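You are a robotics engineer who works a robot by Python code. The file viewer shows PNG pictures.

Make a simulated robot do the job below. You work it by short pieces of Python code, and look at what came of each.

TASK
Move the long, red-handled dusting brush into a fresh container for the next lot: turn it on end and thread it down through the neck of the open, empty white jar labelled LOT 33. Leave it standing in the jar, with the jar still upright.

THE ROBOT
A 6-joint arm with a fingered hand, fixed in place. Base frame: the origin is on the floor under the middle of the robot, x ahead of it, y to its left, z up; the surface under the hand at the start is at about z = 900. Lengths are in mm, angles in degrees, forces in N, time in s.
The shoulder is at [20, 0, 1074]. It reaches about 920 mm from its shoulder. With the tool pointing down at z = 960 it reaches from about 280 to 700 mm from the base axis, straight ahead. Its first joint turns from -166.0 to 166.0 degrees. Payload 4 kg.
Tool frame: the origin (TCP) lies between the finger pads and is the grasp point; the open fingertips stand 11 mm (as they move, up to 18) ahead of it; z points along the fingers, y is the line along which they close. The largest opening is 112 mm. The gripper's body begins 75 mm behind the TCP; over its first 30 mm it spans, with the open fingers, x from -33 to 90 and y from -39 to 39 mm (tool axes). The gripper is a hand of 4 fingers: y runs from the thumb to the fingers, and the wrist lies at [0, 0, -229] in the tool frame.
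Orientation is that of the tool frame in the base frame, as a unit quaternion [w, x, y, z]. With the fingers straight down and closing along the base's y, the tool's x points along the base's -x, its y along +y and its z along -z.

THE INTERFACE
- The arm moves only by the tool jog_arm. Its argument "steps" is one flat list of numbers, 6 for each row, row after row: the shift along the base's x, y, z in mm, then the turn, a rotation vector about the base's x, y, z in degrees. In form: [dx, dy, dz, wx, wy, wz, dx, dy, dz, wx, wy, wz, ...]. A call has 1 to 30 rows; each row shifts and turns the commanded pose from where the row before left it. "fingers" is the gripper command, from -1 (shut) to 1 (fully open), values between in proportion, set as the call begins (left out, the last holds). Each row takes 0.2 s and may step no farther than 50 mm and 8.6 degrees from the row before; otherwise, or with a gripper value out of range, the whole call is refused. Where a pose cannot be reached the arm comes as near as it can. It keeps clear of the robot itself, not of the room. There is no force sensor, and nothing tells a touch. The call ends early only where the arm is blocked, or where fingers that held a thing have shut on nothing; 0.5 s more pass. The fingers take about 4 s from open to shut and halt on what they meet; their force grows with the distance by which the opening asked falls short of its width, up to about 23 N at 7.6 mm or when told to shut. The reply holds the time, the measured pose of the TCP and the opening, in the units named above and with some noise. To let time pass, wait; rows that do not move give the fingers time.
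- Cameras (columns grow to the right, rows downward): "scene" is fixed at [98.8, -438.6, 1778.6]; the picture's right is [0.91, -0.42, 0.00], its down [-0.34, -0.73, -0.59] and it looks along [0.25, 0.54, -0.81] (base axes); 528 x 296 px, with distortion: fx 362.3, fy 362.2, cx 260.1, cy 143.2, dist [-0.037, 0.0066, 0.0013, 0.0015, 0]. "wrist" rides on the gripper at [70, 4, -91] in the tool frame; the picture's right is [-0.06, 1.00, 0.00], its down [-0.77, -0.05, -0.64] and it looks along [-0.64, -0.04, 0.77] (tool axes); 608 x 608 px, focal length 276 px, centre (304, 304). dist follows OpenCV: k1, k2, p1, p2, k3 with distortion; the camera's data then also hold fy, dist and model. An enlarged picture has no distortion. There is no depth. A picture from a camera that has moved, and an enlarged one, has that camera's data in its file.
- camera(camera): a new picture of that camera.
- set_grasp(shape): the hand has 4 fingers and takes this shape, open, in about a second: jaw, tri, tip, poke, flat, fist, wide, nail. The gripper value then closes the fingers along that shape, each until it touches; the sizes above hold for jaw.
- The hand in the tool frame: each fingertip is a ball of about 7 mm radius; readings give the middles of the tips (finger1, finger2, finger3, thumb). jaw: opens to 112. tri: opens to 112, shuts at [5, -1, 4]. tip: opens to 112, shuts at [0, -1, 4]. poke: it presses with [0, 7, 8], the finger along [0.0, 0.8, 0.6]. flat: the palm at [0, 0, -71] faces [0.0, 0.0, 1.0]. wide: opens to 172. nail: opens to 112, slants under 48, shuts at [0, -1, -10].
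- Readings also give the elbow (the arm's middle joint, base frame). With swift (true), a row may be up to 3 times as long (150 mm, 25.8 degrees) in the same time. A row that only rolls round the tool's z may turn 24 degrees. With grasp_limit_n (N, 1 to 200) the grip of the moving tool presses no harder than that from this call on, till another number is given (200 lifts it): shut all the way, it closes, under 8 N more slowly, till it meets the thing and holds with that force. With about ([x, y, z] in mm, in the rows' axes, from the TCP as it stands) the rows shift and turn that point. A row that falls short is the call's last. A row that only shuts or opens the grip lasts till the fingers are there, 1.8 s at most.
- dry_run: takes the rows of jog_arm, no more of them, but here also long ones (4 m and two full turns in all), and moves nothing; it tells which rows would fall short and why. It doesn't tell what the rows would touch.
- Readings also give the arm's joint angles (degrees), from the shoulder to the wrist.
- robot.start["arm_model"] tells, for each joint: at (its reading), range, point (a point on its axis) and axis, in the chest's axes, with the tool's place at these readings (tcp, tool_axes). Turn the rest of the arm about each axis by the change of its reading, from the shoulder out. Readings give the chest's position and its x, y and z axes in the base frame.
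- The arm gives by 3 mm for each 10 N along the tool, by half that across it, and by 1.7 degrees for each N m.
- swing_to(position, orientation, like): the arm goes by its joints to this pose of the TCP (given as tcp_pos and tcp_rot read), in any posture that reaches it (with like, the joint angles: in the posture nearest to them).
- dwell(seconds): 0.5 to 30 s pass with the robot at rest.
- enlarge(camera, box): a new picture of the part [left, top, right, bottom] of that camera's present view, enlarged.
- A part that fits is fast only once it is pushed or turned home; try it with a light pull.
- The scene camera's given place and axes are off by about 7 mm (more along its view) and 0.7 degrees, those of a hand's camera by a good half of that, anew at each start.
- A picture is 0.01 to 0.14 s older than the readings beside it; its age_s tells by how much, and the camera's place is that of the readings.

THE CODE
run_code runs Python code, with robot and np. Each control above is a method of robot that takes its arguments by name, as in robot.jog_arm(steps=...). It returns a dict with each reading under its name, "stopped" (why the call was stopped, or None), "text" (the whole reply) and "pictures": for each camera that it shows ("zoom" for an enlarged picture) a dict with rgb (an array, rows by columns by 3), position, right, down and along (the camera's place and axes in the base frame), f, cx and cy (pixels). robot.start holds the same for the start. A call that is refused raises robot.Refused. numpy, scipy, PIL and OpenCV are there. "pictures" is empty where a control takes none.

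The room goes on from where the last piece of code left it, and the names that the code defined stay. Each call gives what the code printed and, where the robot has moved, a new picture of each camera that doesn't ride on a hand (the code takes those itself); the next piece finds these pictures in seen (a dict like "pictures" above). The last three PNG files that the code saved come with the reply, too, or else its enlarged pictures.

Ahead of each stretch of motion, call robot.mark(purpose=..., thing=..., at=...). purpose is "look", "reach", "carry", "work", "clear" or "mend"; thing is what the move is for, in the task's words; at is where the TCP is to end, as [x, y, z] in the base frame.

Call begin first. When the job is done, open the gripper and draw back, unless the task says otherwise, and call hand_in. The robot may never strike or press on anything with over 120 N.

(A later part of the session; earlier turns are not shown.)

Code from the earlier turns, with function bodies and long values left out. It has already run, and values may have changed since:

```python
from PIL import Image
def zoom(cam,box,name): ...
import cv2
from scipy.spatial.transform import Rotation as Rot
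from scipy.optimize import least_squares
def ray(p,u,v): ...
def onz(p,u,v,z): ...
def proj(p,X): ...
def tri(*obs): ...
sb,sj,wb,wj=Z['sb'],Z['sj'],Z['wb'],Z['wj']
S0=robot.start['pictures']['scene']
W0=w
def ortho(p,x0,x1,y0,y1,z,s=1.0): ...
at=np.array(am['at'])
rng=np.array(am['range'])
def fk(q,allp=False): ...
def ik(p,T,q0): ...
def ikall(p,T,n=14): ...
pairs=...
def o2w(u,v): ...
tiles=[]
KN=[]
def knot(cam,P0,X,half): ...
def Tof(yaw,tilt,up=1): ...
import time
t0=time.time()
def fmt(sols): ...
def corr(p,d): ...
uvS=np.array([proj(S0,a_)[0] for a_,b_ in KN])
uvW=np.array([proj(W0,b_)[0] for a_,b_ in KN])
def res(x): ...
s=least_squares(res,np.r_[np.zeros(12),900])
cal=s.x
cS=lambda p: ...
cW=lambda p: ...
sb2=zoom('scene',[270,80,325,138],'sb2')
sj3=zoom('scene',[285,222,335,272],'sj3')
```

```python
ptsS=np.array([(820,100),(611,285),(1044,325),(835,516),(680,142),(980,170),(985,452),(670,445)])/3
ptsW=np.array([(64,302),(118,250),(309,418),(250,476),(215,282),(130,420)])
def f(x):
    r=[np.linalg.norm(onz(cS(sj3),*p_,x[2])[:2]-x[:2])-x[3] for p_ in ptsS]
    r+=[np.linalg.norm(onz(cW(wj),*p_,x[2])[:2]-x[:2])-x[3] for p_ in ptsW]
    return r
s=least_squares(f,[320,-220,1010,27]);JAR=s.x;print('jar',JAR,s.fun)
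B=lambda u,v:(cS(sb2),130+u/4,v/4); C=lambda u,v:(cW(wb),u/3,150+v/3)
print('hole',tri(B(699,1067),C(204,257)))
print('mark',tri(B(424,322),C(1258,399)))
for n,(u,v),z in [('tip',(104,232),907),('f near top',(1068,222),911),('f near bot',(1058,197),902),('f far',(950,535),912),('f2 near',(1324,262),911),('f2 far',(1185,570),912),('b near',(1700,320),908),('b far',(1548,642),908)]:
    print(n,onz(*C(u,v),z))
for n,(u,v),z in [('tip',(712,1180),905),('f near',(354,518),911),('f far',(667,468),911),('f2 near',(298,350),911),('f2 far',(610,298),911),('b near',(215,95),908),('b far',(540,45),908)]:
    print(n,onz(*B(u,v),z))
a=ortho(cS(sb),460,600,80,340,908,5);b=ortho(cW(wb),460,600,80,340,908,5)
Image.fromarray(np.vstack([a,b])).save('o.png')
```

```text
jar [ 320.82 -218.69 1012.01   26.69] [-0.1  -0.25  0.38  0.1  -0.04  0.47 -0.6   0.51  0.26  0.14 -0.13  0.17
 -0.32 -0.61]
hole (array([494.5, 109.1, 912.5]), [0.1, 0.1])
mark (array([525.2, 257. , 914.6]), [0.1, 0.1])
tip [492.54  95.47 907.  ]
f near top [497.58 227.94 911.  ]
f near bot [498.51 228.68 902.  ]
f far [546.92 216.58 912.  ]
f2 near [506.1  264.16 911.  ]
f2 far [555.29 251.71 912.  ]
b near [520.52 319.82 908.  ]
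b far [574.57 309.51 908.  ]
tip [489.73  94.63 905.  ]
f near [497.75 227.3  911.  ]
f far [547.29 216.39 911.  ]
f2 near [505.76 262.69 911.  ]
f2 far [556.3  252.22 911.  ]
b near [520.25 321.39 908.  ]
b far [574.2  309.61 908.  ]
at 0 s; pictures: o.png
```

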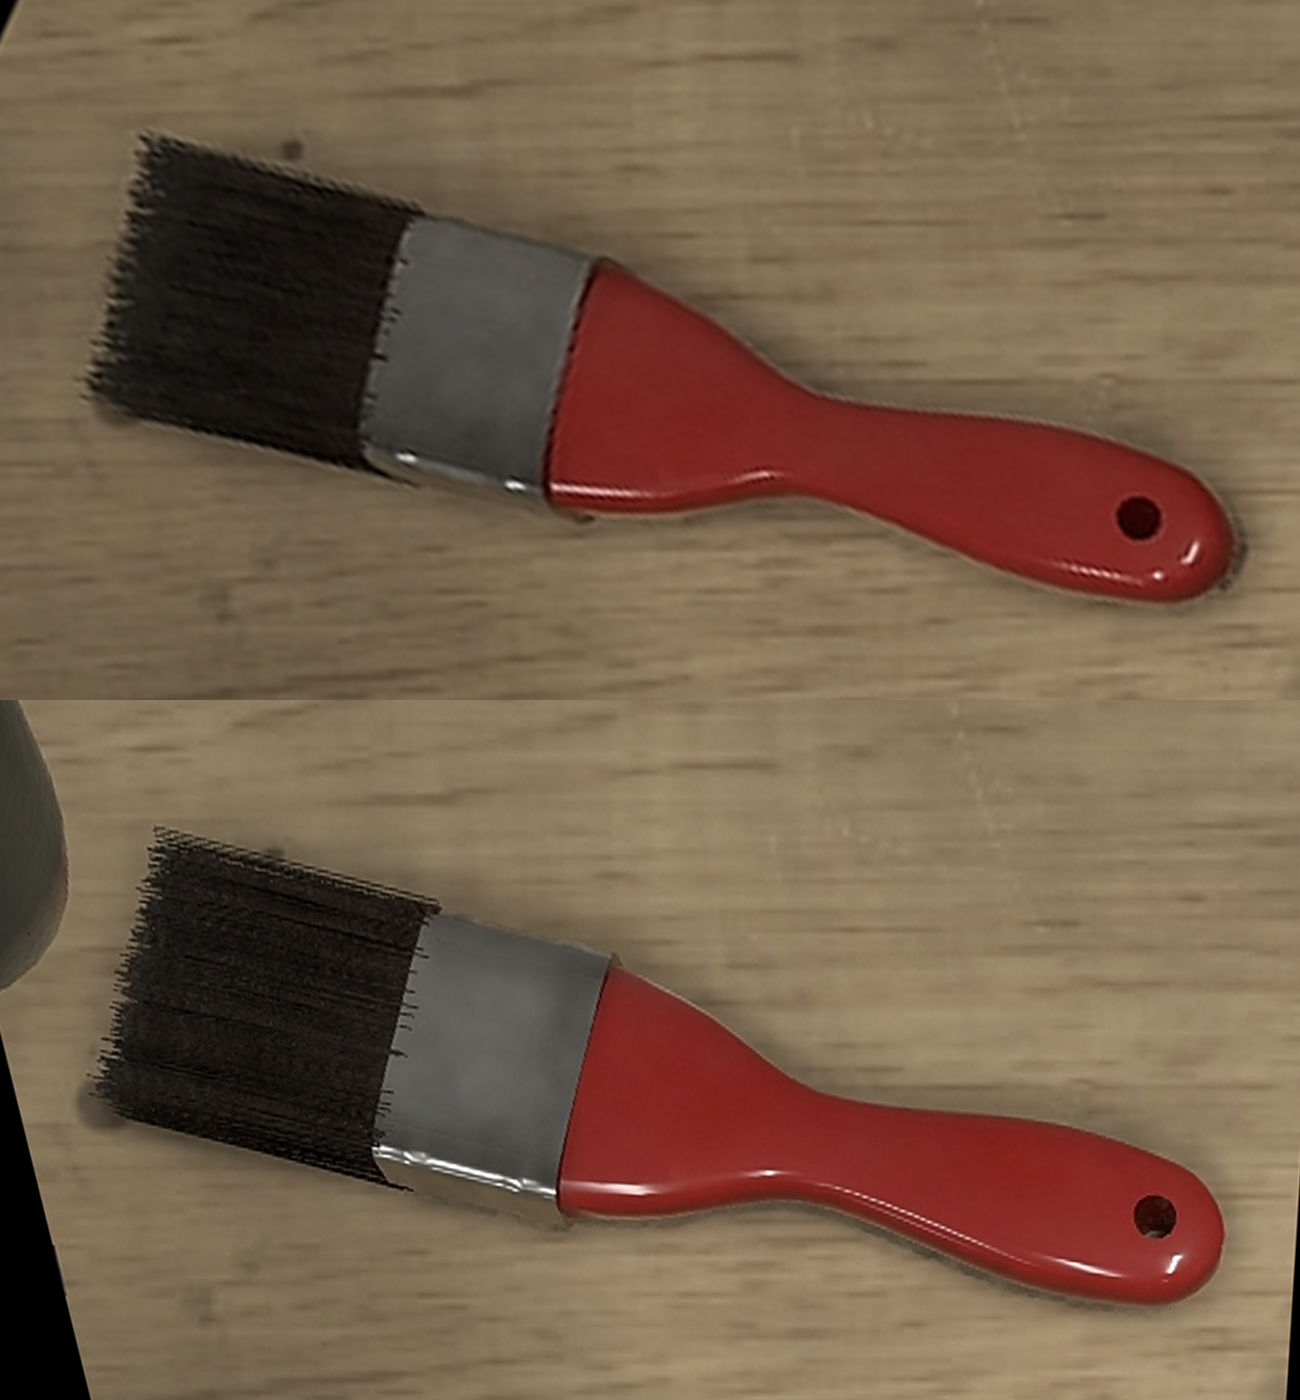

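```python
ZT=899.0
tip0=np.array([491.5,95.3,906.]);bdir=np.array([0.2385,0.9711,0]);bdir/=np.linalg.norm(bdir)
def Tgrasp(th,up=1,roll=0):
    t=np.radians(th);ez=np.array([0,0,1.])
    z=-bdir*np.sin(t)-ez*np.cos(t);x=up*(bdir*np.cos(t)-ez*np.sin(t))
    return Rot.from_rotvec(bdir*np.radians(roll)).as_matrix()@np.stack([x,np.cross(z,x),z],1)
G=tip0+bdir*150;G[2]=911
for up in(1,-1):
  for th in (0,10,20,25,30,35,40,45):
    print(up,th,fmt(ikall(G,Tgrasp(th,up),6)))
def marg(q): return np.min(np.r_[(q-rng[:,0])[[0,1,3,4,5]],(rng[:,1]-q)[[0,1,3,4,5]]])
for tilt in (20,25,30,35,40,45):
  for yaw in list(range(-130,-60,10))+list(range(0,70,10)):
    up=-1 if yaw<-30 else 1
    q=np.array([-5,25,0,120,65,35,-10.]) if up<0 else np.array([78,25,0,125,-65,30,20.])
    out=[]
    for h in (1050,1120,1185):
        q,e=ik(np.array([321,-219,h]),Tof(yaw,tilt,up),q);out.append((q,e))
    if all(e<1 for q,e in out): print(tilt,yaw,up,fmt([q for q,e in out]),round(min(marg(q) for q,e in out)))
```

```text
1 0 [[-25, 47, 84, 0, 49, 39]]
1 10 [[-30, 51, 76, 14, 59, 32]]
1 20 [[-36, 59, 63, 39, 69, 14]]
1 25 []
1 30 []
1 35 []
1 40 []
1 45 []
-1 0 [[-25, 47, 84, 0, 49, -141]]
-1 10 [[-30, 51, 76, 14, 59, -148]]
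-1 20 [[-36, 59, 63, 39, 69, -166]]
-1 25 [[-25, 75, 28, -82, 109, -57]]
-1 30 [[-27, 77, 27, -72, 113, -64]]
-1 35 []
-1 40 []
-1 45 []
20 -90 -1 [[-13, 34, 144, 70, 13, 3], [-14, 22, 140, 74, 18, -13], [-14, 14, 133, 80, 22, -29]] 3
20 20 1 [[85, 34, 143, -70, 15, -2], [85, 23, 138, -75, 20, 13], [86, 15, 131, -81, 24, 29]] 3
25 -100 -1 [[-10, 32, 135, 68, 23, -4], [-10, 23, 130, 75, 28, -18], [-11, 17, 123, 82, 31, -34]] 2
25 -90 -1 [[-11, 29, 143, 66, 13, -2], [-12, 19, 138, 71, 20, -17], [-12, 11, 130, 77, 24, -33]] 4
25 20 1 [[83, 30, 142, -66, 16, 2], [84, 19, 136, -71, 22, 17], [84, 12, 129, -78, 26, 33]] 5
25 30 1 [[81, 32, 134, -69, 25, 4], [82, 24, 129, -76, 30, 19], [82, 18, 121, -84, 32, 34]] 0
30 -100 -1 [[-8, 28, 134, 64, 24, -7], [-9, 20, 129, 71, 30, -21], [-9, 14, 121, 79, 34, -37]] 5
30 -90 -1 [[-9, 25, 142, 62, 14, -7], [-10, 15, 136, 67, 22, -22], [-10, 9, 128, 73, 27, -37]] 5
30 20 1 [[81, 26, 140, -62, 16, 7], [82, 16, 135, -68, 23, 21], [82, 10, 126, -74, 28, 36]] 7
30 30 1 [[80, 29, 133, -65, 26, 7], [80, 21, 127, -72, 31, 21], [81, 16, 119, -81, 35, 37]] 3
35 -110 -1 [[-4, 28, 126, 63, 33, -10], [-5, 22, 120, 72, 39, -24], [-5, 18, 111, 83, 42, -41]] 1
35 -100 -1 [[-6, 25, 134, 60, 25, -10], [-6, 17, 127, 67, 32, -24], [-7, 12, 119, 76, 36, -39]] 8
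35 -90 -1 [[-7, 22, 140, 58, 15, -12], [-7, 12, 134, 63, 24, -26], [-8, 7, 125, 70, 30, -40]] 7
35 -80 -1 [[-6, 19, 147, 55, 5, -14], [-7, 8, 140, 58, 16, -29], [-8, 1, 131, 63, 24, -43]] 0
35 10 1 [[79, 19, 145, -56, 8, 14], [79, 9, 139, -59, 17, 28], [80, 2, 130, -65, 25, 42]] 2
35 20 1 [[78, 22, 139, -58, 17, 11], [79, 13, 133, -64, 25, 25], [80, 8, 124, -71, 31, 40]] 8
35 30 1 [[77, 26, 132, -61, 26, 10], [78, 18, 126, -68, 33, 24], [79, 13, 117, -78, 37, 39]] 6
40 -110 -1 [[-2, 25, 126, 59, 34, -11], [-3, 19, 119, 68, 41, -25], [-4, 16, 109, 80, 45, -42]] 4
40 -100 -1 [[-3, 22, 132, 56, 26, -13], [-4, 14, 126, 63, 34, -27], [-5, 10, 116, 73, 39, -42]] 11
40 -90 -1 [[-4, 18, 139, 53, 17, -16], [-4, 10, 132, 59, 26, -29], [-5, 5, 123, 66, 33, -43]] 8
40 -80 -1 [[-3, 15, 144, 50, 8, -20], [-3, 5, 137, 54, 19, -34], [-4, 0, 128, 59, 28, -47]] 3
40 10 1 [[75, 16, 143, -51, 10, 19], [76, 6, 136, -55, 20, 33], [77, 1, 127, -61, 29, 46]] 4
40 20 1 [[76, 19, 137, -54, 19, 15], [76, 11, 130, -60, 28, 29], [77, 6, 121, -68, 35, 43]] 10
40 30 1 [[75, 22, 131, -57, 28, 12], [76, 15, 124, -64, 35, 26], [77, 11, 115, -74, 40, 42]] 10
40 40 1 [[74, 26, 125, -60, 36, 11], [75, 20, 118, -70, 42, 25], [75, 17, 108, -82, 46, 43]] 2
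45 -110 -1 [[1, 22, 125, 55, 35, -13], [0, 17, 118, 64, 43, -27], [-1, 14, 108, 77, 47, -43]] 7
45 -100 -1 [[0, 19, 131, 52, 27, -16], [-1, 12, 124, 59, 36, -29], [-2, 9, 114, 69, 42, -44]] 15
45 -90 -1 [[0, 16, 137, 48, 19, -20], [-1, 8, 129, 54, 29, -33], [-2, 4, 120, 62, 37, -46]] 10
45 -80 -1 [[1, 12, 142, 45, 11, -26], [0, 3, 134, 49, 22, -38], [-1, -1, 125, 55, 32, -50]] 5
45 -70 -1 [[4, 9, 146, 40, 2, -34], [3, -1, 138, 42, 16, -45], [2, -6, 129, 47, 27, -56]] 1
45 0 1 [[69, 10, 145, -41, 4, 32], [70, 0, 137, -44, 17, 44], [71, -5, 128, -49, 28, 55]] 2
45 10 1 [[71, 13, 141, -46, 13, 25], [72, 4, 133, -50, 24, 37], [73, 0, 124, -57, 33, 49]] 6
45 20 1 [[72, 16, 136, -49, 21, 19], [73, 9, 128, -55, 31, 32], [74, 5, 119, -64, 38, 45]] 11
45 30 1 [[72, 20, 130, -52, 29, 15], [73, 13, 123, -60, 37, 28], [74, 10, 113, -71, 43, 43]] 13
45 40 1 [[71, 23, 124, -55, 37, 12], [72, 17, 117, -65, 44, 26], [73, 15, 106, -79, 48, 44]] 5
at 0 s; pictures: none, as the robot has not moved
```

```python
from scipy.spatial.transform import Slerp
def pose(r):
    q=r['tcp_rot'];return np.array(r['tcp_pos'],float),Rot.from_quat([q[1],q[2],q[3],q[0]]).as_matrix()
def rows_from(path):
    out=[]
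    for (p0,T0),(p1,T1) in zip(path[:-1],path[1:]):
        out.append(np.r_[p1-p0,np.degrees(Rot.from_matrix(T1@T0.T).as_rotvec())])
    return np.array(out)
def ease(n,a=0.25):
    t=(np.arange(n)+.5)/n;v=np.minimum(1,np.minimum(t,1-t)/a);return np.r_[0,np.cumsum(v)/v.sum()].clip(0,1)
def line(P0,P1,n,a=0.25):
    sl=Slerp([0,1],Rot.from_matrix([P0[1],P1[1]]))
    return [(P0[0]+(P1[0]-P0[0])*s,sl(s).as_matrix()) for s in ease(n,a)]
def check(path,q,show=True):
    for p,T in path:
        q,e=ik(p,T,q)
        if show: print(p.round(0),fmt([q])[0],round(e,1))
    r=rows_from(path);print('max step',np.linalg.norm(r[:,:3],axis=1).max(),np.linalg.norm(r[:,3:],axis=1).max())
    return q
flat=lambda r:[round(float(x),3) for x in np.ravel(r)]
P0=pose(robot.start)
TG=Tgrasp(18,-1)
Cg=tip0+bdir*150;Cg[2]=ZT+8.5
G=Cg-TG[:,2]*11
PRE=(G+np.array([-6,-4,70]),TG)
q=check(line(P0,PRE,14),at)
q=check(line(PRE,(G,TG),3),q)
qG=q
TJ=Tof(-95,28,-1)
qa,e=ik(np.array([321,-225,1185]),TJ,[-9,12,0,125,76,30,-37]);print(qa,e)
qb,e=ik(np.array([321,-225,1055]),TJ,qa);print(qb,e)
qpre,e=ik(*PRE,qG)
jp=[fk(qpre+(qa-qpre)*s) for s in np.linspace(0,1,9)]
for p,T in jp: print(p, 'tip',p+T@(TG.T@(tip0-G)))
path=[P0,PRE,(G,TG)]+jp+[(np.array([321,-225,1055.]),TJ)]
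print(robot.dry_run(steps=flat(rows_from(path)))['text'])
```

```text
[ 314.   89. 1283.] [-18, -4, 93, 3, 92, -76] 0.0
[ 317.   91. 1279.] [-17, -4, 93, 1, 91, -74] 0.0
[ 325.   97. 1267.] [-26, -1, 92, 37, 90, -104] 0.5
[ 339.  108. 1247.] [-23, 1, 94, 16, 87, -93] 0.0
[ 359.  122. 1219.] [-24, 5, 94, 16, 85, -98] 0.0
[ 378.  136. 1191.] [-26, 10, 93, 17, 82, -105] 0.0
[ 398.  151. 1163.] [-27, 15, 92, 19, 80, -112] 0.0
[ 418.  165. 1135.] [-29, 20, 89, 22, 78, -120] 0.0
[ 438.  179. 1108.] [-30, 26, 86, 25, 76, -128] 0.0
[ 457.  193. 1080.] [-32, 31, 82, 28, 75, -138] 0.0
[ 477.  208. 1052.] [-33, 37, 77, 33, 75, -148] 0.0
[ 497.  222. 1024.] [-35, 44, 71, 39, 75, -160] 0.0
[ 511.  232. 1004.] [-36, 49, 65, 46, 75, -170] 0.0
[519. 238. 992.] [-36, 51, 64, 45, 74, -172] 3.9
[522. 240. 988.] [-36, 51, 64, 44, 74, -172] 5.7
max step 37.02583401216666 7.388940600996707
[522. 240. 988.] [-36, 51, 64, 44, 74, -172] 5.7
[524. 241. 968.] [-36, 54, 62, 44, 73, -172] 0.4
[526. 243. 938.] [-35, 55, 65, 37, 70, -165] 0.0
[528. 244. 918.] [-35, 57, 65, 34, 68, -162] 0.0
max step 30.158763575587177 0.0
[ -9.41  12.46   0.   125.2   76.9   28.59 -35.37] 2.287856238567382e-11
[ -8.42  27.43   0.   138.25  64.79  18.33  -6.82] 3.3257103408418377e-13
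[519.39 239.19 986.11] tip [482.74  90.42 972.  ]
[ 523.57  177.23 1005.78] tip [437.14  50.59 992.91]
[ 518.99  112.98 1027.01] tip [ 396.37   22.8  1004.5 ]
[ 505.44   48.17 1049.87] tip [ 365.38    0.39 1007.76]
[ 483.11  -15.43 1074.36] tip [ 345.74  -23.8  1005.56]
[ 452.51  -76.07 1100.38] tip [ 335.86  -55.56 1002.16]
[ 414.48 -132.13 1127.73] tip [ 331.86  -97.98 1002.5 ]
[ 370.19 -182.17 1156.08] tip [ 328.86 -150.7  1011.24]
[ 321. -225. 1185.] tip [ 322.29 -210.2  1031.85]
would fall short: row 1, 2, 3, 4, 5, 6, 7, 8, 9, 10, 11, 12 (row 1: the arm can't take that pose from this posture; short by 376.0 mm and 75.0 degrees; another posture of the arm reaches the last pose)
fingertips at the last pose, as now bent (base frame): [[384.0, -225.0, 1036.0], [383.0, -234.0, 1052.0], [383.0, -243.0, 1069.0], [258.0, -221.0, 1054.0]]
at 0 s; pictures: scene
```

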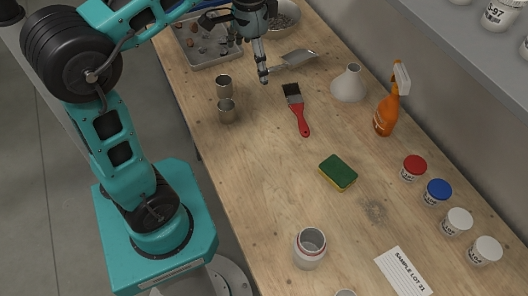

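```python
TG=Tgrasp(17,-1)
G=Cg-TG[:,2]*11
PRE=(G+np.array([-4,-4,55]),TG)
qG,e=ik(G,TG,qG);qpre,e=ik(*PRE,qG);print(qG,qpre,e)
def approach(P0,n=16):
    path=[];
    Tv=Tgrasp(0,-1);sl=Slerp([0,1],Rot.from_matrix([P0[1],Tv]));rv=Rot.from_matrix(TG@Tv.T).as_rotvec()
    for s in ease(n):
        k=np.clip((s-0.2)/0.8,0,1)**1.4
        path.append((P0[0]+(PRE[0]-P0[0])*s,Rot.from_rotvec(rv*k).as_matrix()@sl(s).as_matrix()))
    return path
pa=approach(P0)
check(pa,at)
jp=[fk(qpre+(qa-qpre)*s) for s in np.linspace(0,1,9)]
path=pa+[(G,TG)]+jp+[(np.array([321,-225,1055.]),TJ)]
print(robot.dry_run(steps=flat(rows_from(path)))['text'])
```

```text
[ -34.22   55.74    0.     66.94   30.4    67.26 -159.13] [ -35.22   52.35    0.     63.67   40.91   72.97 -169.36] 3.176410498768113e-13
[ 314.   89. 1283.] [-18, -4, 93, 3, 92, -76] 0.0
[ 316.   91. 1280.] [-18, -4, 93, 5, 91, -78] 0.0
[ 322.   96. 1270.] [-15, -3, 94, -10, 89, -68] 0.0
[ 333.  103. 1254.] [-18, -2, 95, -2, 86, -78] 0.0
[ 349.  114. 1231.] [-19, 1, 96, -1, 82, -83] 0.0
[ 366.  127. 1205.] [-20, 4, 97, 1, 78, -89] 0.0
[ 384.  140. 1180.] [-22, 8, 97, 4, 75, -97] 0.0
[ 401.  152. 1154.] [-24, 12, 97, 7, 72, -104] 0.0
[ 419.  165. 1128.] [-26, 17, 95, 10, 70, -111] 0.0
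[ 436.  177. 1102.] [-27, 22, 93, 13, 69, -119] 0.0
[ 454.  190. 1076.] [-29, 27, 90, 16, 68, -126] 0.0
[ 471.  202. 1050.] [-30, 32, 86, 19, 68, -134] 0.0
[ 489.  215. 1025.] [-32, 38, 80, 24, 69, -143] 0.0
[ 504.  226. 1002.] [-33, 44, 75, 29, 70, -153] 0.0
[515. 234. 986.] [-34, 48, 69, 35, 71, -161] 0.0
[522. 239. 976.] [-35, 51, 65, 39, 72, -167] 0.0
[524. 240. 973.] [-35, 52, 64, 41, 73, -169] 0.0
max step 33.645345885450475 6.730143514176462
every row is in reach
fingertips at the last pose, as now bent (base frame): [[384.0, -225.0, 1036.0], [383.0, -234.0, 1053.0], [382.0, -243.0, 1069.0], [258.0, -221.0, 1054.0]]
at 0 s; pictures: scene
```

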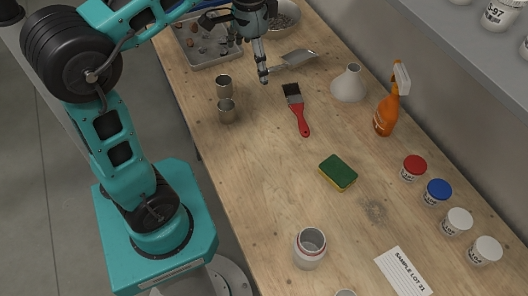

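```python
robot.mark(purpose='reach',thing='red-handled dusting brush',at=flat(G))
r=robot.set_grasp(shape='tip');print(r['text'])
r=robot.jog_arm(steps=flat(rows_from(pa)),fingers=0.35);print(r['text'])
r=robot.camera(camera='wrist');W1=r['pictures']['wrist'];R1=r
Image.fromarray(W1['rgb']).resize((1216,1216),Image.LANCZOS).save('w1.png')
print(PRE[0],np.degrees(Rot.from_matrix(pose(r)[1]@TG.T).as_rotvec()))
```

```text
time: 0.9
tcp_pos: [313.6, 89.3, 1282.9]
tcp_rot: [0.0, 0.001, 1.0, 0.001]
opening: 112.1
shape: tip
fingertips: [[19.2, 84.2, -7.2], [0.2, 61.8, 5.1], [-18.4, 82.9, -7.5], [-0.3, -64.8, 2.4]]
joint angles: [-16.8, -4.3, 0.0, 92.5, -0.9, 91.9, -72.3]
elbow: [30.4, 1.7, 1462.4]
chest position: [-0.8, -0.2, 1074.7]
chest axes: [[1.0, 0.0, 0.0], [0.0, 1.0, 0.0], [0.0, 0.0, 1.0]]
time: 4.6
tcp_pos: [525.0, 240.7, 971.8]
tcp_rot: [-0.115, -0.611, 0.778, -0.091]
opening: 73.1
shape: tip
fingertips: [[19.2, 83.0, -7.7], [-1.0, 44.0, 5.2], [-18.8, 83.1, -7.6], [0.3, -45.5, 2.7]]
joint angles: [-35.3, 52.5, 0.0, 63.3, 41.3, 73.1, -169.8]
elbow: [290.1, 192.3, 1281.4]
joints allow a turn about the tool's z of: [340.0, 0.0]
chest position: [-0.8, -0.2, 1074.7]
chest axes: [[1.0, 0.0, 0.0], [0.0, 1.0, 0.0], [0.0, 0.0, 1.0]]
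Traceback (most recent call last):
  File "code14", line 6, in <module>
    print(PRE[0],np.degrees(Rot.from_matrix(pose(r)[1]@TG.T).as_rotvec()))
                                            ~~~~^^^
  File "code12", line 3, in pose
    q=r['tcp_rot'];return np.array(r['tcp_pos'],float),Rot.from_quat([q[1],q[2],q[3],q[0]]).as_matrix()
      ~^^^^^^^^^^^
KeyError: 'tcp_rot'
at 5 s; pictures: scene, w1.png
```

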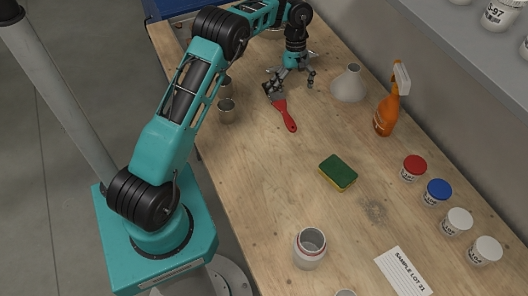

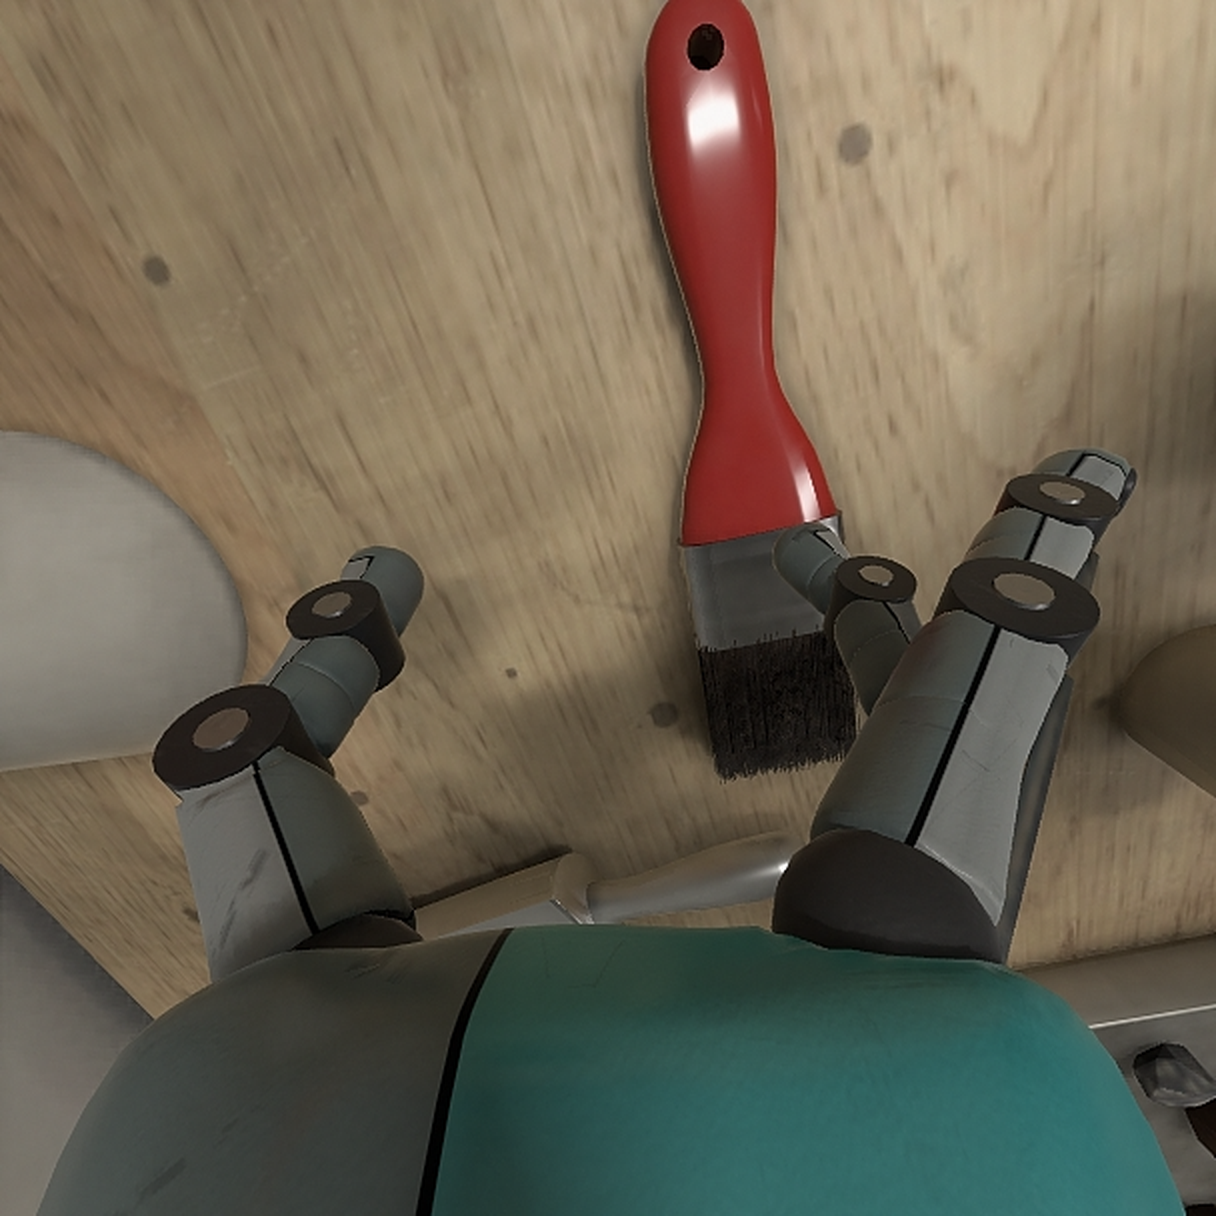

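```python
S1=robot.camera(camera='scene')['pictures']['scene']
W1=robot.camera(camera='wrist')['pictures']['wrist']
print({k:v for k,v in W1.items() if k!='rgb'})
Image.fromarray(np.vstack([S0['rgb'],S1['rgb']])).resize((1056,1184),Image.LANCZOS).save('a.png')
z=robot.enlarge(camera='scene',box=[250,70,320,140])['pictures']['zoom'];sb4=z
Image.fromarray(z['rgb']).resize((1584,888),Image.LANCZOS).save('b.png')
def Rc(p): return np.stack([p['right'],p['down'],p['along']],1)
def cW(p,c=None):
    c=cal[6:12] if c is None else c
    M=Rc(p)@Rc(W0).T
    return corr(p,np.r_[M@c[:3],M@c[3:]])
Image.fromarray(ortho(cW(W1),400,660,80,360,899,4)).save('c.png')
```

```text
{'position': array([ 510.4,  201.6, 1080.8]), 'right': array([-0.96,  0.29, -0.02]), 'down': array([0.26, 0.88, 0.39]), 'along': array([ 0.13,  0.37, -0.92]), 'f': 276.3, 'cx': 304.0, 'cy': 304.0, 'age_s': 0.047}
at 5 s; pictures: a.png, b.png, c.png
```

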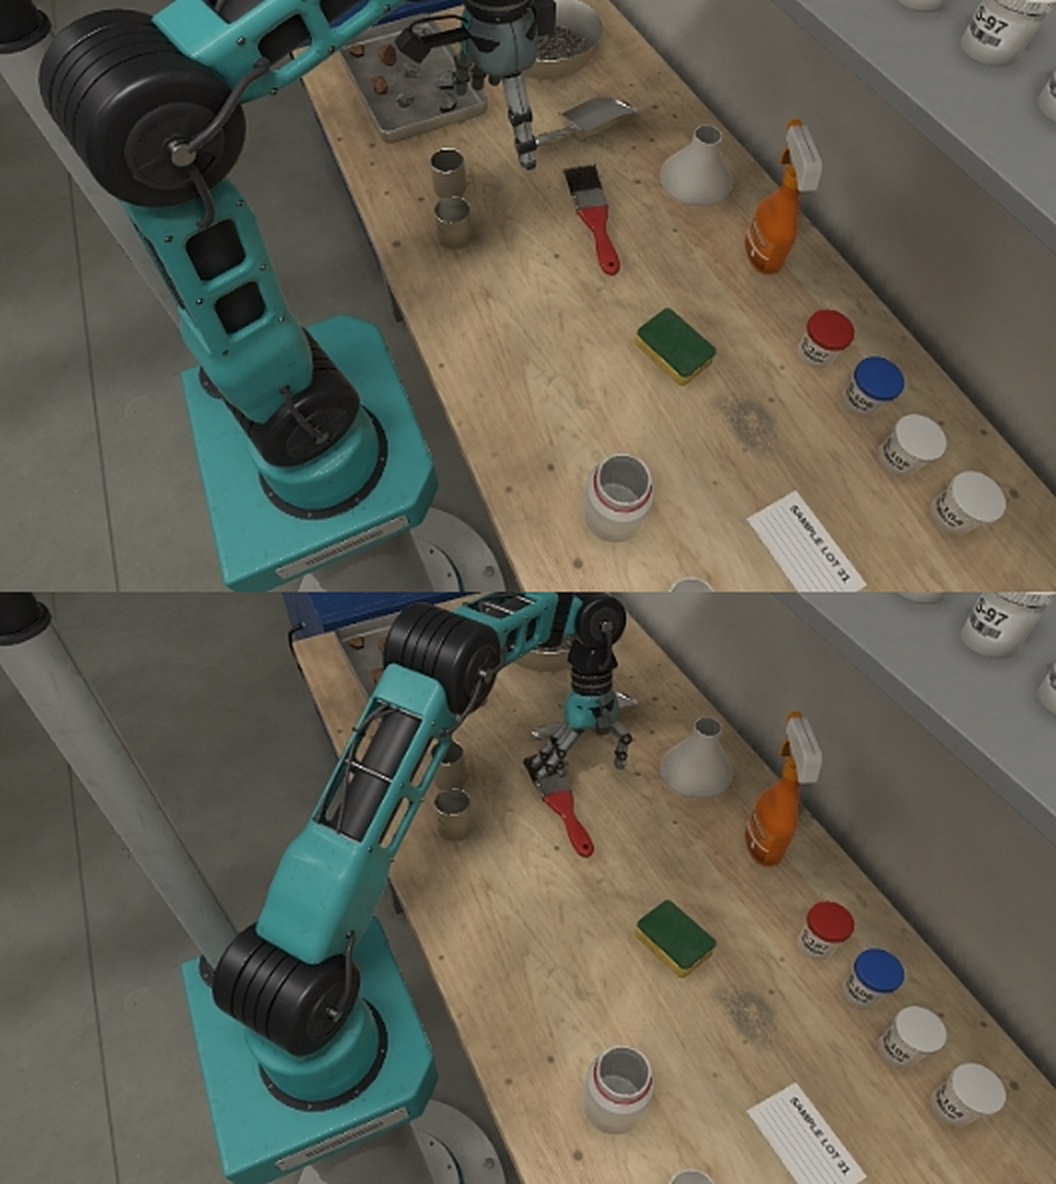

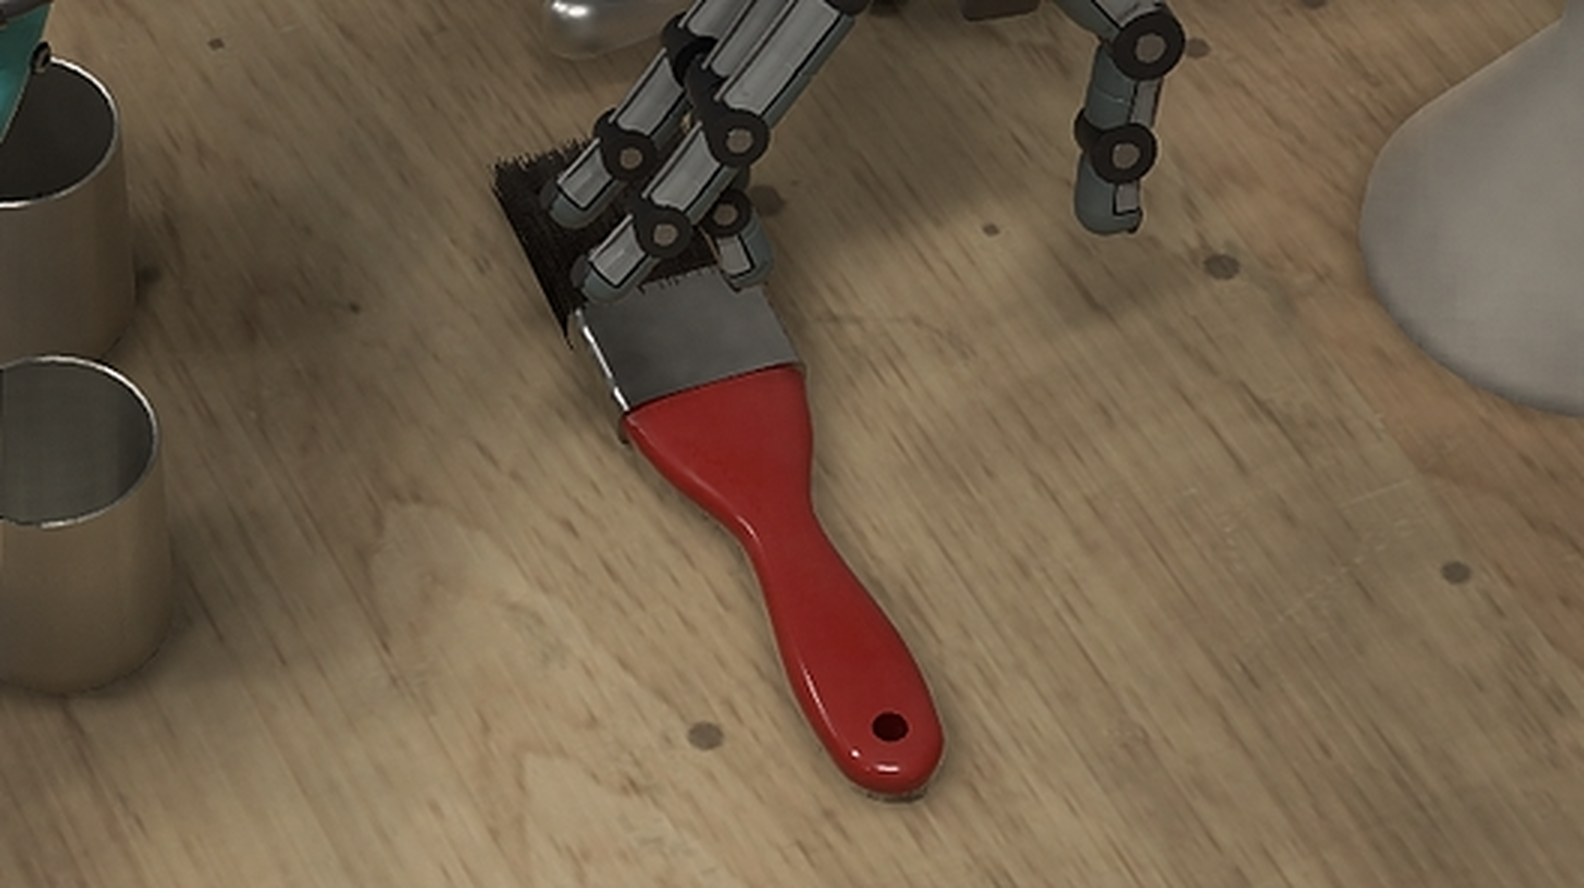

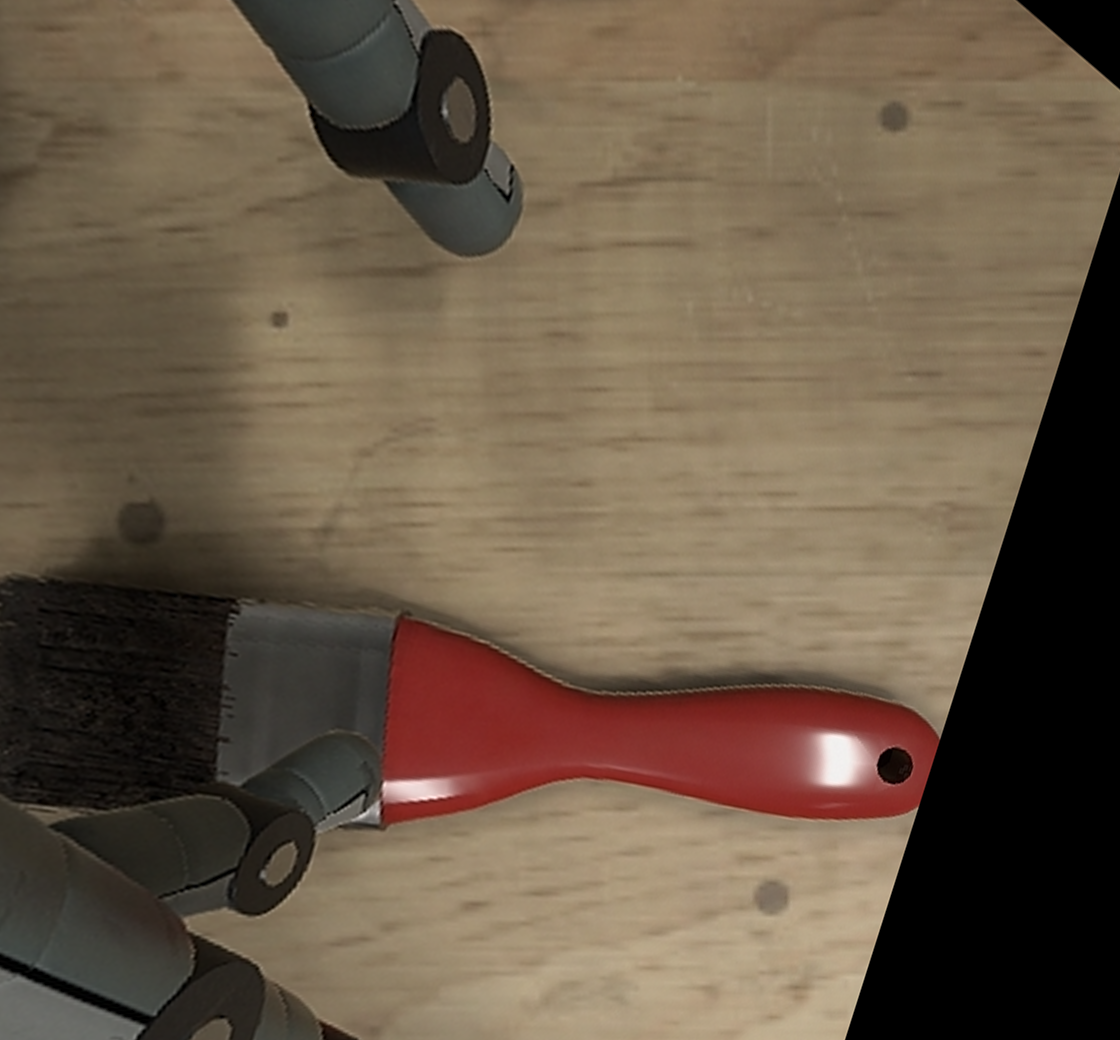

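```python
def o2(u,v): return np.array([660-v/4,360-u/4,899.])
w1c=cW(W1)
OBS=[]  # each: list of (kind,pic,uv)
for i in range(len(KN)): OBS.append([('s',S0,uvS[i]),('w',W0,uvW[i])])
OBS[0].append(('w',W1,proj(w1c,o2(771.5,897))[0]))
OBS[2].append(('w',W1,proj(w1c,o2(893.5,116.5))[0]))
OBS.append([('s',sb4,np.array([990.5,229.5])/3-1/3),('w',W1,proj(w1c,o2(279.5,319))[0])])
def res(x):
    r=[]
    for ob in OBS:
        P=np.array([onz(corr(p,x[:6]) if k=='s' else cW(p,x[6:12]),*uv,x[12])[:2] for k,p,uv in ob])
        r+=list(((P-P.mean(0))/0.3).ravel())
    return np.r_[r,x[:3]/5,x[3:6]/0.45,x[6:9]/2.6,x[9:12]/0.25,(x[12]-900)/3]
s=least_squares(res,cal);cal=s.x
print(cal,np.abs(s.fun[:-13]).max()*0.3);print(np.sqrt(np.diag(np.linalg.inv(s.jac.T@s.jac))))
B=lambda u,v:(cS(sb4),u/3-1/3,v/3-1/3);C=lambda u,v:(cW(W1),*proj(w1c,o2(u,v))[0])
hole=tri(B(890,726),C(895,765));print('hole',hole)
print('mark',tri(B(643,293),C(235,716)))
f1=onz(*C(402,613),cal[12]+12);f2=onz(*C(383,828),cal[12]+12);f3=onz(*C(236,600),cal[12]+12)
print(f1,f2,f3,np.linalg.norm(f1-f2))
fm=(f1+f2)/2;d=fm-hole[0];d[2]=0;print(fm,np.linalg.norm(d),d/np.linalg.norm(d))
# fingertips check
rr={'tcp_pos':[525.0,240.7,971.8],'tcp_rot':[-0.115,-0.611,0.778,-0.091]};p_,T_=pose(rr)
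print(PRE[0],np.degrees(Rot.from_matrix(T_@TG.T).as_rotvec()))
ft=np.array([[19.2,83.0,-7.7],[-1.0,44.0,5.2],[-18.8,83.1,-7.6],[0.3,-45.5,2.7]])@T_.T+p_
im=cv2.resize(sb4['rgb'],None,fx=3,fy=3,interpolation=cv2.INTER_CUBIC)
for X,uv in zip(ft,proj(cS(sb4),ft)): cv2.circle(im,tuple((uv*3+1).astype(int).tolist()),int(3*7*sb4['f']/np.linalg.norm(X-sb4['position'])),(255,255,0),1)
Image.fromarray(im[:450,400:1300]).save('a.png')
im=cv2.resize(W1['rgb'],None,fx=2,fy=2,interpolation=cv2.INTER_CUBIC)
for X,uv in zip(ft,proj(cW(W1),ft)): cv2.circle(im,tuple((uv*2+.5).astype(int).tolist()),int(2*7*W1['f']/((X-W1['position'])@W1['along'])),(255,255,0),1)
Image.fromarray(im[400:800]).save('b.png')
```

```text
[  1.32   6.22  -2.47  -0.4    0.12   0.31   2.35   2.42   0.74   0.1
  -0.07  -0.03 899.41] 0.09114845822563211
[2.36 1.89 2.32 0.09 0.07 0.18 0.82 0.9  1.85 0.07 0.08 0.18 1.85]
hole (array([470.1, 144.8, 914. ]), [0.0, 0.0])
mark (array([479.6, 299.5, 908.8]), [1.4, 1.4])
[504.62 257.97 911.41] [454.81 262.36 911.41] [507.61 296.44 911.41] 50.00172277268901
[479.71 260.17 911.41] 115.76555272785394 [0.08 1.   0.  ]
[524.04 240.09 973.02] [ 0.12 -0.09  0.1 ]
at 5 s; pictures: a.png, b.png
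```

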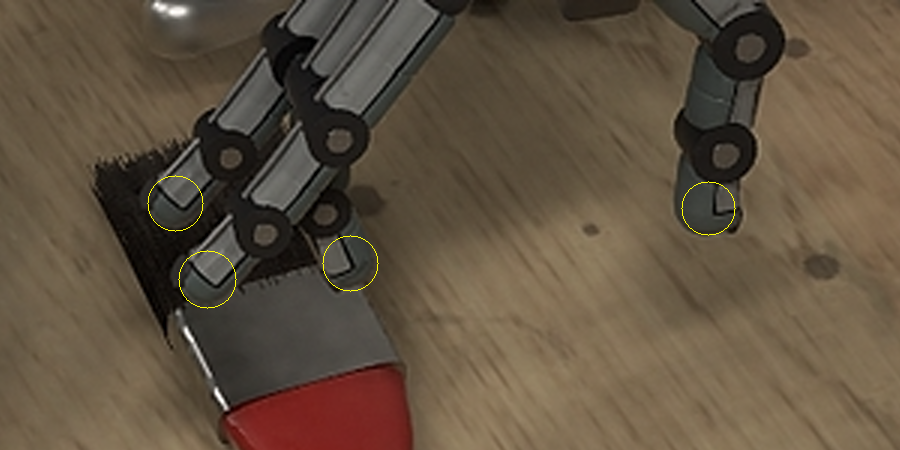

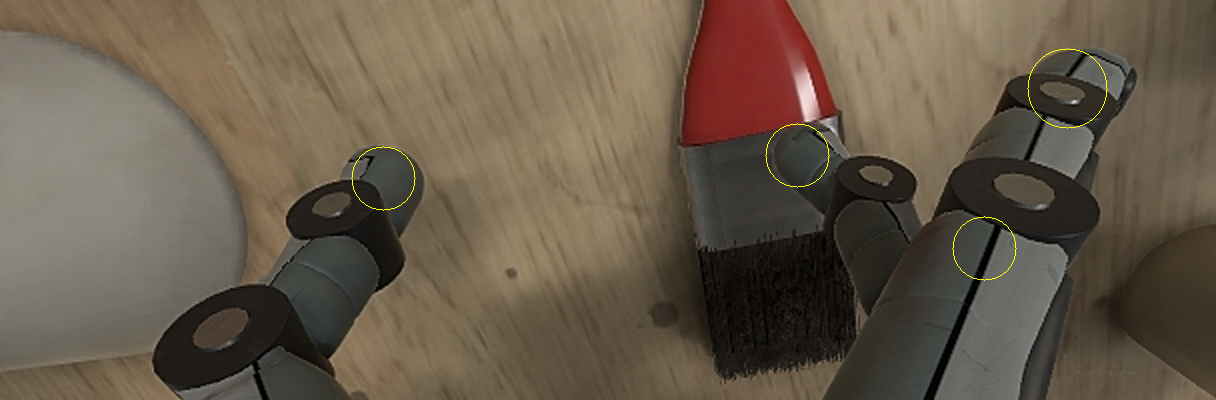

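```python
FT=[('w',W1,ft[3],np.array([391,581])/2-.25),('w',W1,ft[1],np.array([806,556])/2-.25),('s',sb4,ft[3],np.array([1104,207])/3-1/3),('s',sb4,ft[1],np.array([747,261])/3-1/3),('s',sb4,ft[0],np.array([603,274])/3-1/3),('s',sb4,ft[2],np.array([571,200])/3-1/3)]
def res2(x):
    r=[]
    for k,p,X,uv in FT:
        o,d=ray(corr(p,x[:6]) if k=='s' else cW(p,x[6:12]),*uv);r+=list(np.cross(d,X-o)/1.0)
    return np.r_[r,res(x)]
s=least_squares(res2,cal);cal=s.x
print(cal,s.fun[:18]);print(np.sqrt(np.diag(np.linalg.inv(s.jac.T@s.jac))))
ZT=cal[12]
hole=tri(B(890,726),C(895,765));print('hole',hole)
f1=onz(*C(402,613),ZT+12);f2=onz(*C(383,828),ZT+12);fm=(f1+f2)/2;d=fm-hole[0];d[2]=0
bdir=d/np.linalg.norm(d);print(fm,bdir)
Cg=fm+bdir*19.5;Cg[2]=ZT+8.7
Pn=(p_,TG)
for th in (15,16,17,18,19,20):
    T=Tgrasp(th,-1);g=Cg-T[:,2]*4
    print(th,g,ik(g,T,qG),ik(g+[0,0,25],T,qG))
```

```text
[  0.9    4.75  -2.53  -0.4    0.07   0.33   2.2    1.27   0.08   0.14
  -0.14   0.   898.23] [-0.32 -0.65 -0.32  0.07 -0.47 -0.21  0.24 -0.4  -0.19  0.1  -0.02  0.03
 -0.43 -0.   -0.18 -0.26 -0.22 -0.31]
[2.06 1.55 1.69 0.08 0.07 0.15 0.67 0.58 0.66 0.06 0.06 0.15 0.74]
hole (array([470.9, 144.2, 912.9]), [0.1, 0.1])
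[480.52 260.04 910.23] [0.08 1.   0.  ]
15 [482.22 280.5  910.79] (array([ -38.82,   50.77,    0.  ,   78.73,   21.47,   59.18, -154.1 ]), np.float64(4.617925615982445e-12)) (array([ -39.07,   48.85,    0.  ,   77.59,   23.49,   62.06, -156.19]), np.float64(2.595735206566101e-13))
16 [482.23 280.57 910.77] (array([ -39.33,   51.35,    0.  ,   77.78,   23.38,   60.07, -155.32]), np.float64(3.37666299889305e-13)) (array([ -39.61,   49.48,    0.  ,   76.6 ,   25.65,   62.92, -157.66]), np.float64(2.7038048796548936e-13))
17 [482.24 280.63 910.75] (array([ -39.85,   51.97,    0.  ,   76.79,   25.39,   60.96, -156.65]), np.float64(4.0203166544492737e-13)) (array([ -40.16,   50.14,    0.  ,   75.54,   27.95,   63.78, -159.26]), np.float64(1.6828644516234435e-11))
18 [482.24 280.7  910.73] (array([ -40.38,   52.62,    0.  ,   75.74,   27.51,   61.84, -158.1 ]), np.float64(1.5741464508627268e-13)) (array([ -40.71,   50.85,    0.  ,   74.43,   30.39,   64.63, -161.02]), np.float64(1.1097439324775254e-11))
19 [482.25 280.77 910.71] (array([ -40.9 ,   53.31,    0.  ,   74.64,   29.76,   62.71, -159.69]), np.float64(3.6045055861132954e-12)) (array([ -41.27,   51.61,    0.  ,   73.23,   33.01,   65.48, -162.97]), np.float64(1.8845768018615757e-13))
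20 [482.25 280.83 910.69] (array([ -41.44,   54.04,    0.  ,   73.47,   32.17,   63.59, -161.43]), np.float64(2.554652785240072e-13)) (array([ -41.84,   52.44,    0.  ,   71.93,   35.84,   66.33, -165.13]), np.float64(2.184528151799517e-13))
at 5 s; pictures: none, as the robot has not moved
```

```python
TG0=TG
TG=Tgrasp(20,-1);G=Cg-TG[:,2]*4;G[2]=911.3
def bez(P,s):
    P=[np.array(p,float) for p in P]
    while len(P)>1: P=[a+(b-a)*s for a,b in zip(P[:-1],P[1:])]
    return P[0]
sl=Slerp([0,1],Rot.from_matrix([TG0,TG]))
pb=[(bez([p_,G+[8,-8,58],G+[0,0,45],G+[0,0,25],G],s),sl(min(1,s*1.35)).as_matrix()) for s in ease(9,.3)]
check(pb,qpre)
robot.mark(purpose='reach',thing='red-handled dusting brush',at=flat(G))
r=robot.jog_arm(steps=flat(rows_from(pb)));print(r['text']);RG=r
W2=robot.camera(camera='wrist')['pictures']['wrist']
Image.fromarray(W2['rgb']).resize((1216,1216),Image.LANCZOS).save('w1.png')
sb5=robot.enlarge(camera='scene',box=[245,70,315,140])['pictures']['zoom']
Image.fromarray(sb5['rgb']).resize((1584,888),Image.LANCZOS).save('b.png')
print(G,np.degrees(Rot.from_matrix(pose(r)[1]@TG.T).as_rotvec()))
print(np.array(r['fingertips'])@pose(r)[1].T+pose(r)[0])
```

```text
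[525. 241. 972.] [-35, 53, 63, 41, 73, -170] 0.0
[521. 244. 971.] [-36, 52, 64, 41, 73, -169] 0.0
[511. 254. 970.] [-37, 52, 66, 39, 72, -167] 0.0
[498. 266. 965.] [-39, 51, 68, 38, 71, -165] 0.0
[490. 274. 957.] [-40, 51, 70, 37, 69, -165] 0.0
[485. 278. 947.] [-41, 52, 71, 36, 68, -165] 0.0
[483. 280. 935.] [-42, 52, 72, 36, 66, -165] 0.0
[482. 281. 923.] [-42, 53, 73, 34, 65, -163] 0.0
[482. 281. 914.] [-41, 54, 73, 33, 64, -162] 0.0
[482. 281. 911.] [-41, 54, 73, 32, 64, -162] 0.0
max step 17.886726229609895 2.0319413544507197
time: 6.7
tcp_pos: [481.4, 282.4, 913.1]
tcp_rot: [-0.127, -0.668, 0.723, -0.12]
opening: 73.1
shape: tip
fingertips: [[19.2, 83.0, -7.7], [-1.0, 44.0, 5.2], [-18.8, 83.1, -7.6], [0.3, -45.5, 2.7]]
joint angles: [-41.7, 53.8, 0.0, 73.6, 32.7, 63.5, -161.9]
elbow: [271.8, 223.2, 1274.9]
joints allow a turn about the tool's z of: [330.0, -10.0]
chest position: [-0.8, -0.2, 1074.7]
chest axes: [[1.0, 0.0, 0.0], [0.0, 1.0, 0.0], [0.0, 0.0, 1.0]]
[482.25 280.83 911.3 ] [-0.15 -0.21  0.26]
[[397.4  273.57 926.62]
 [437.49 284.99 907.7 ]
 [400.14 309.11 913.45]
 [526.67 277.63 910.84]]
at 7 s; pictures: scene, w1.png, b.png
```

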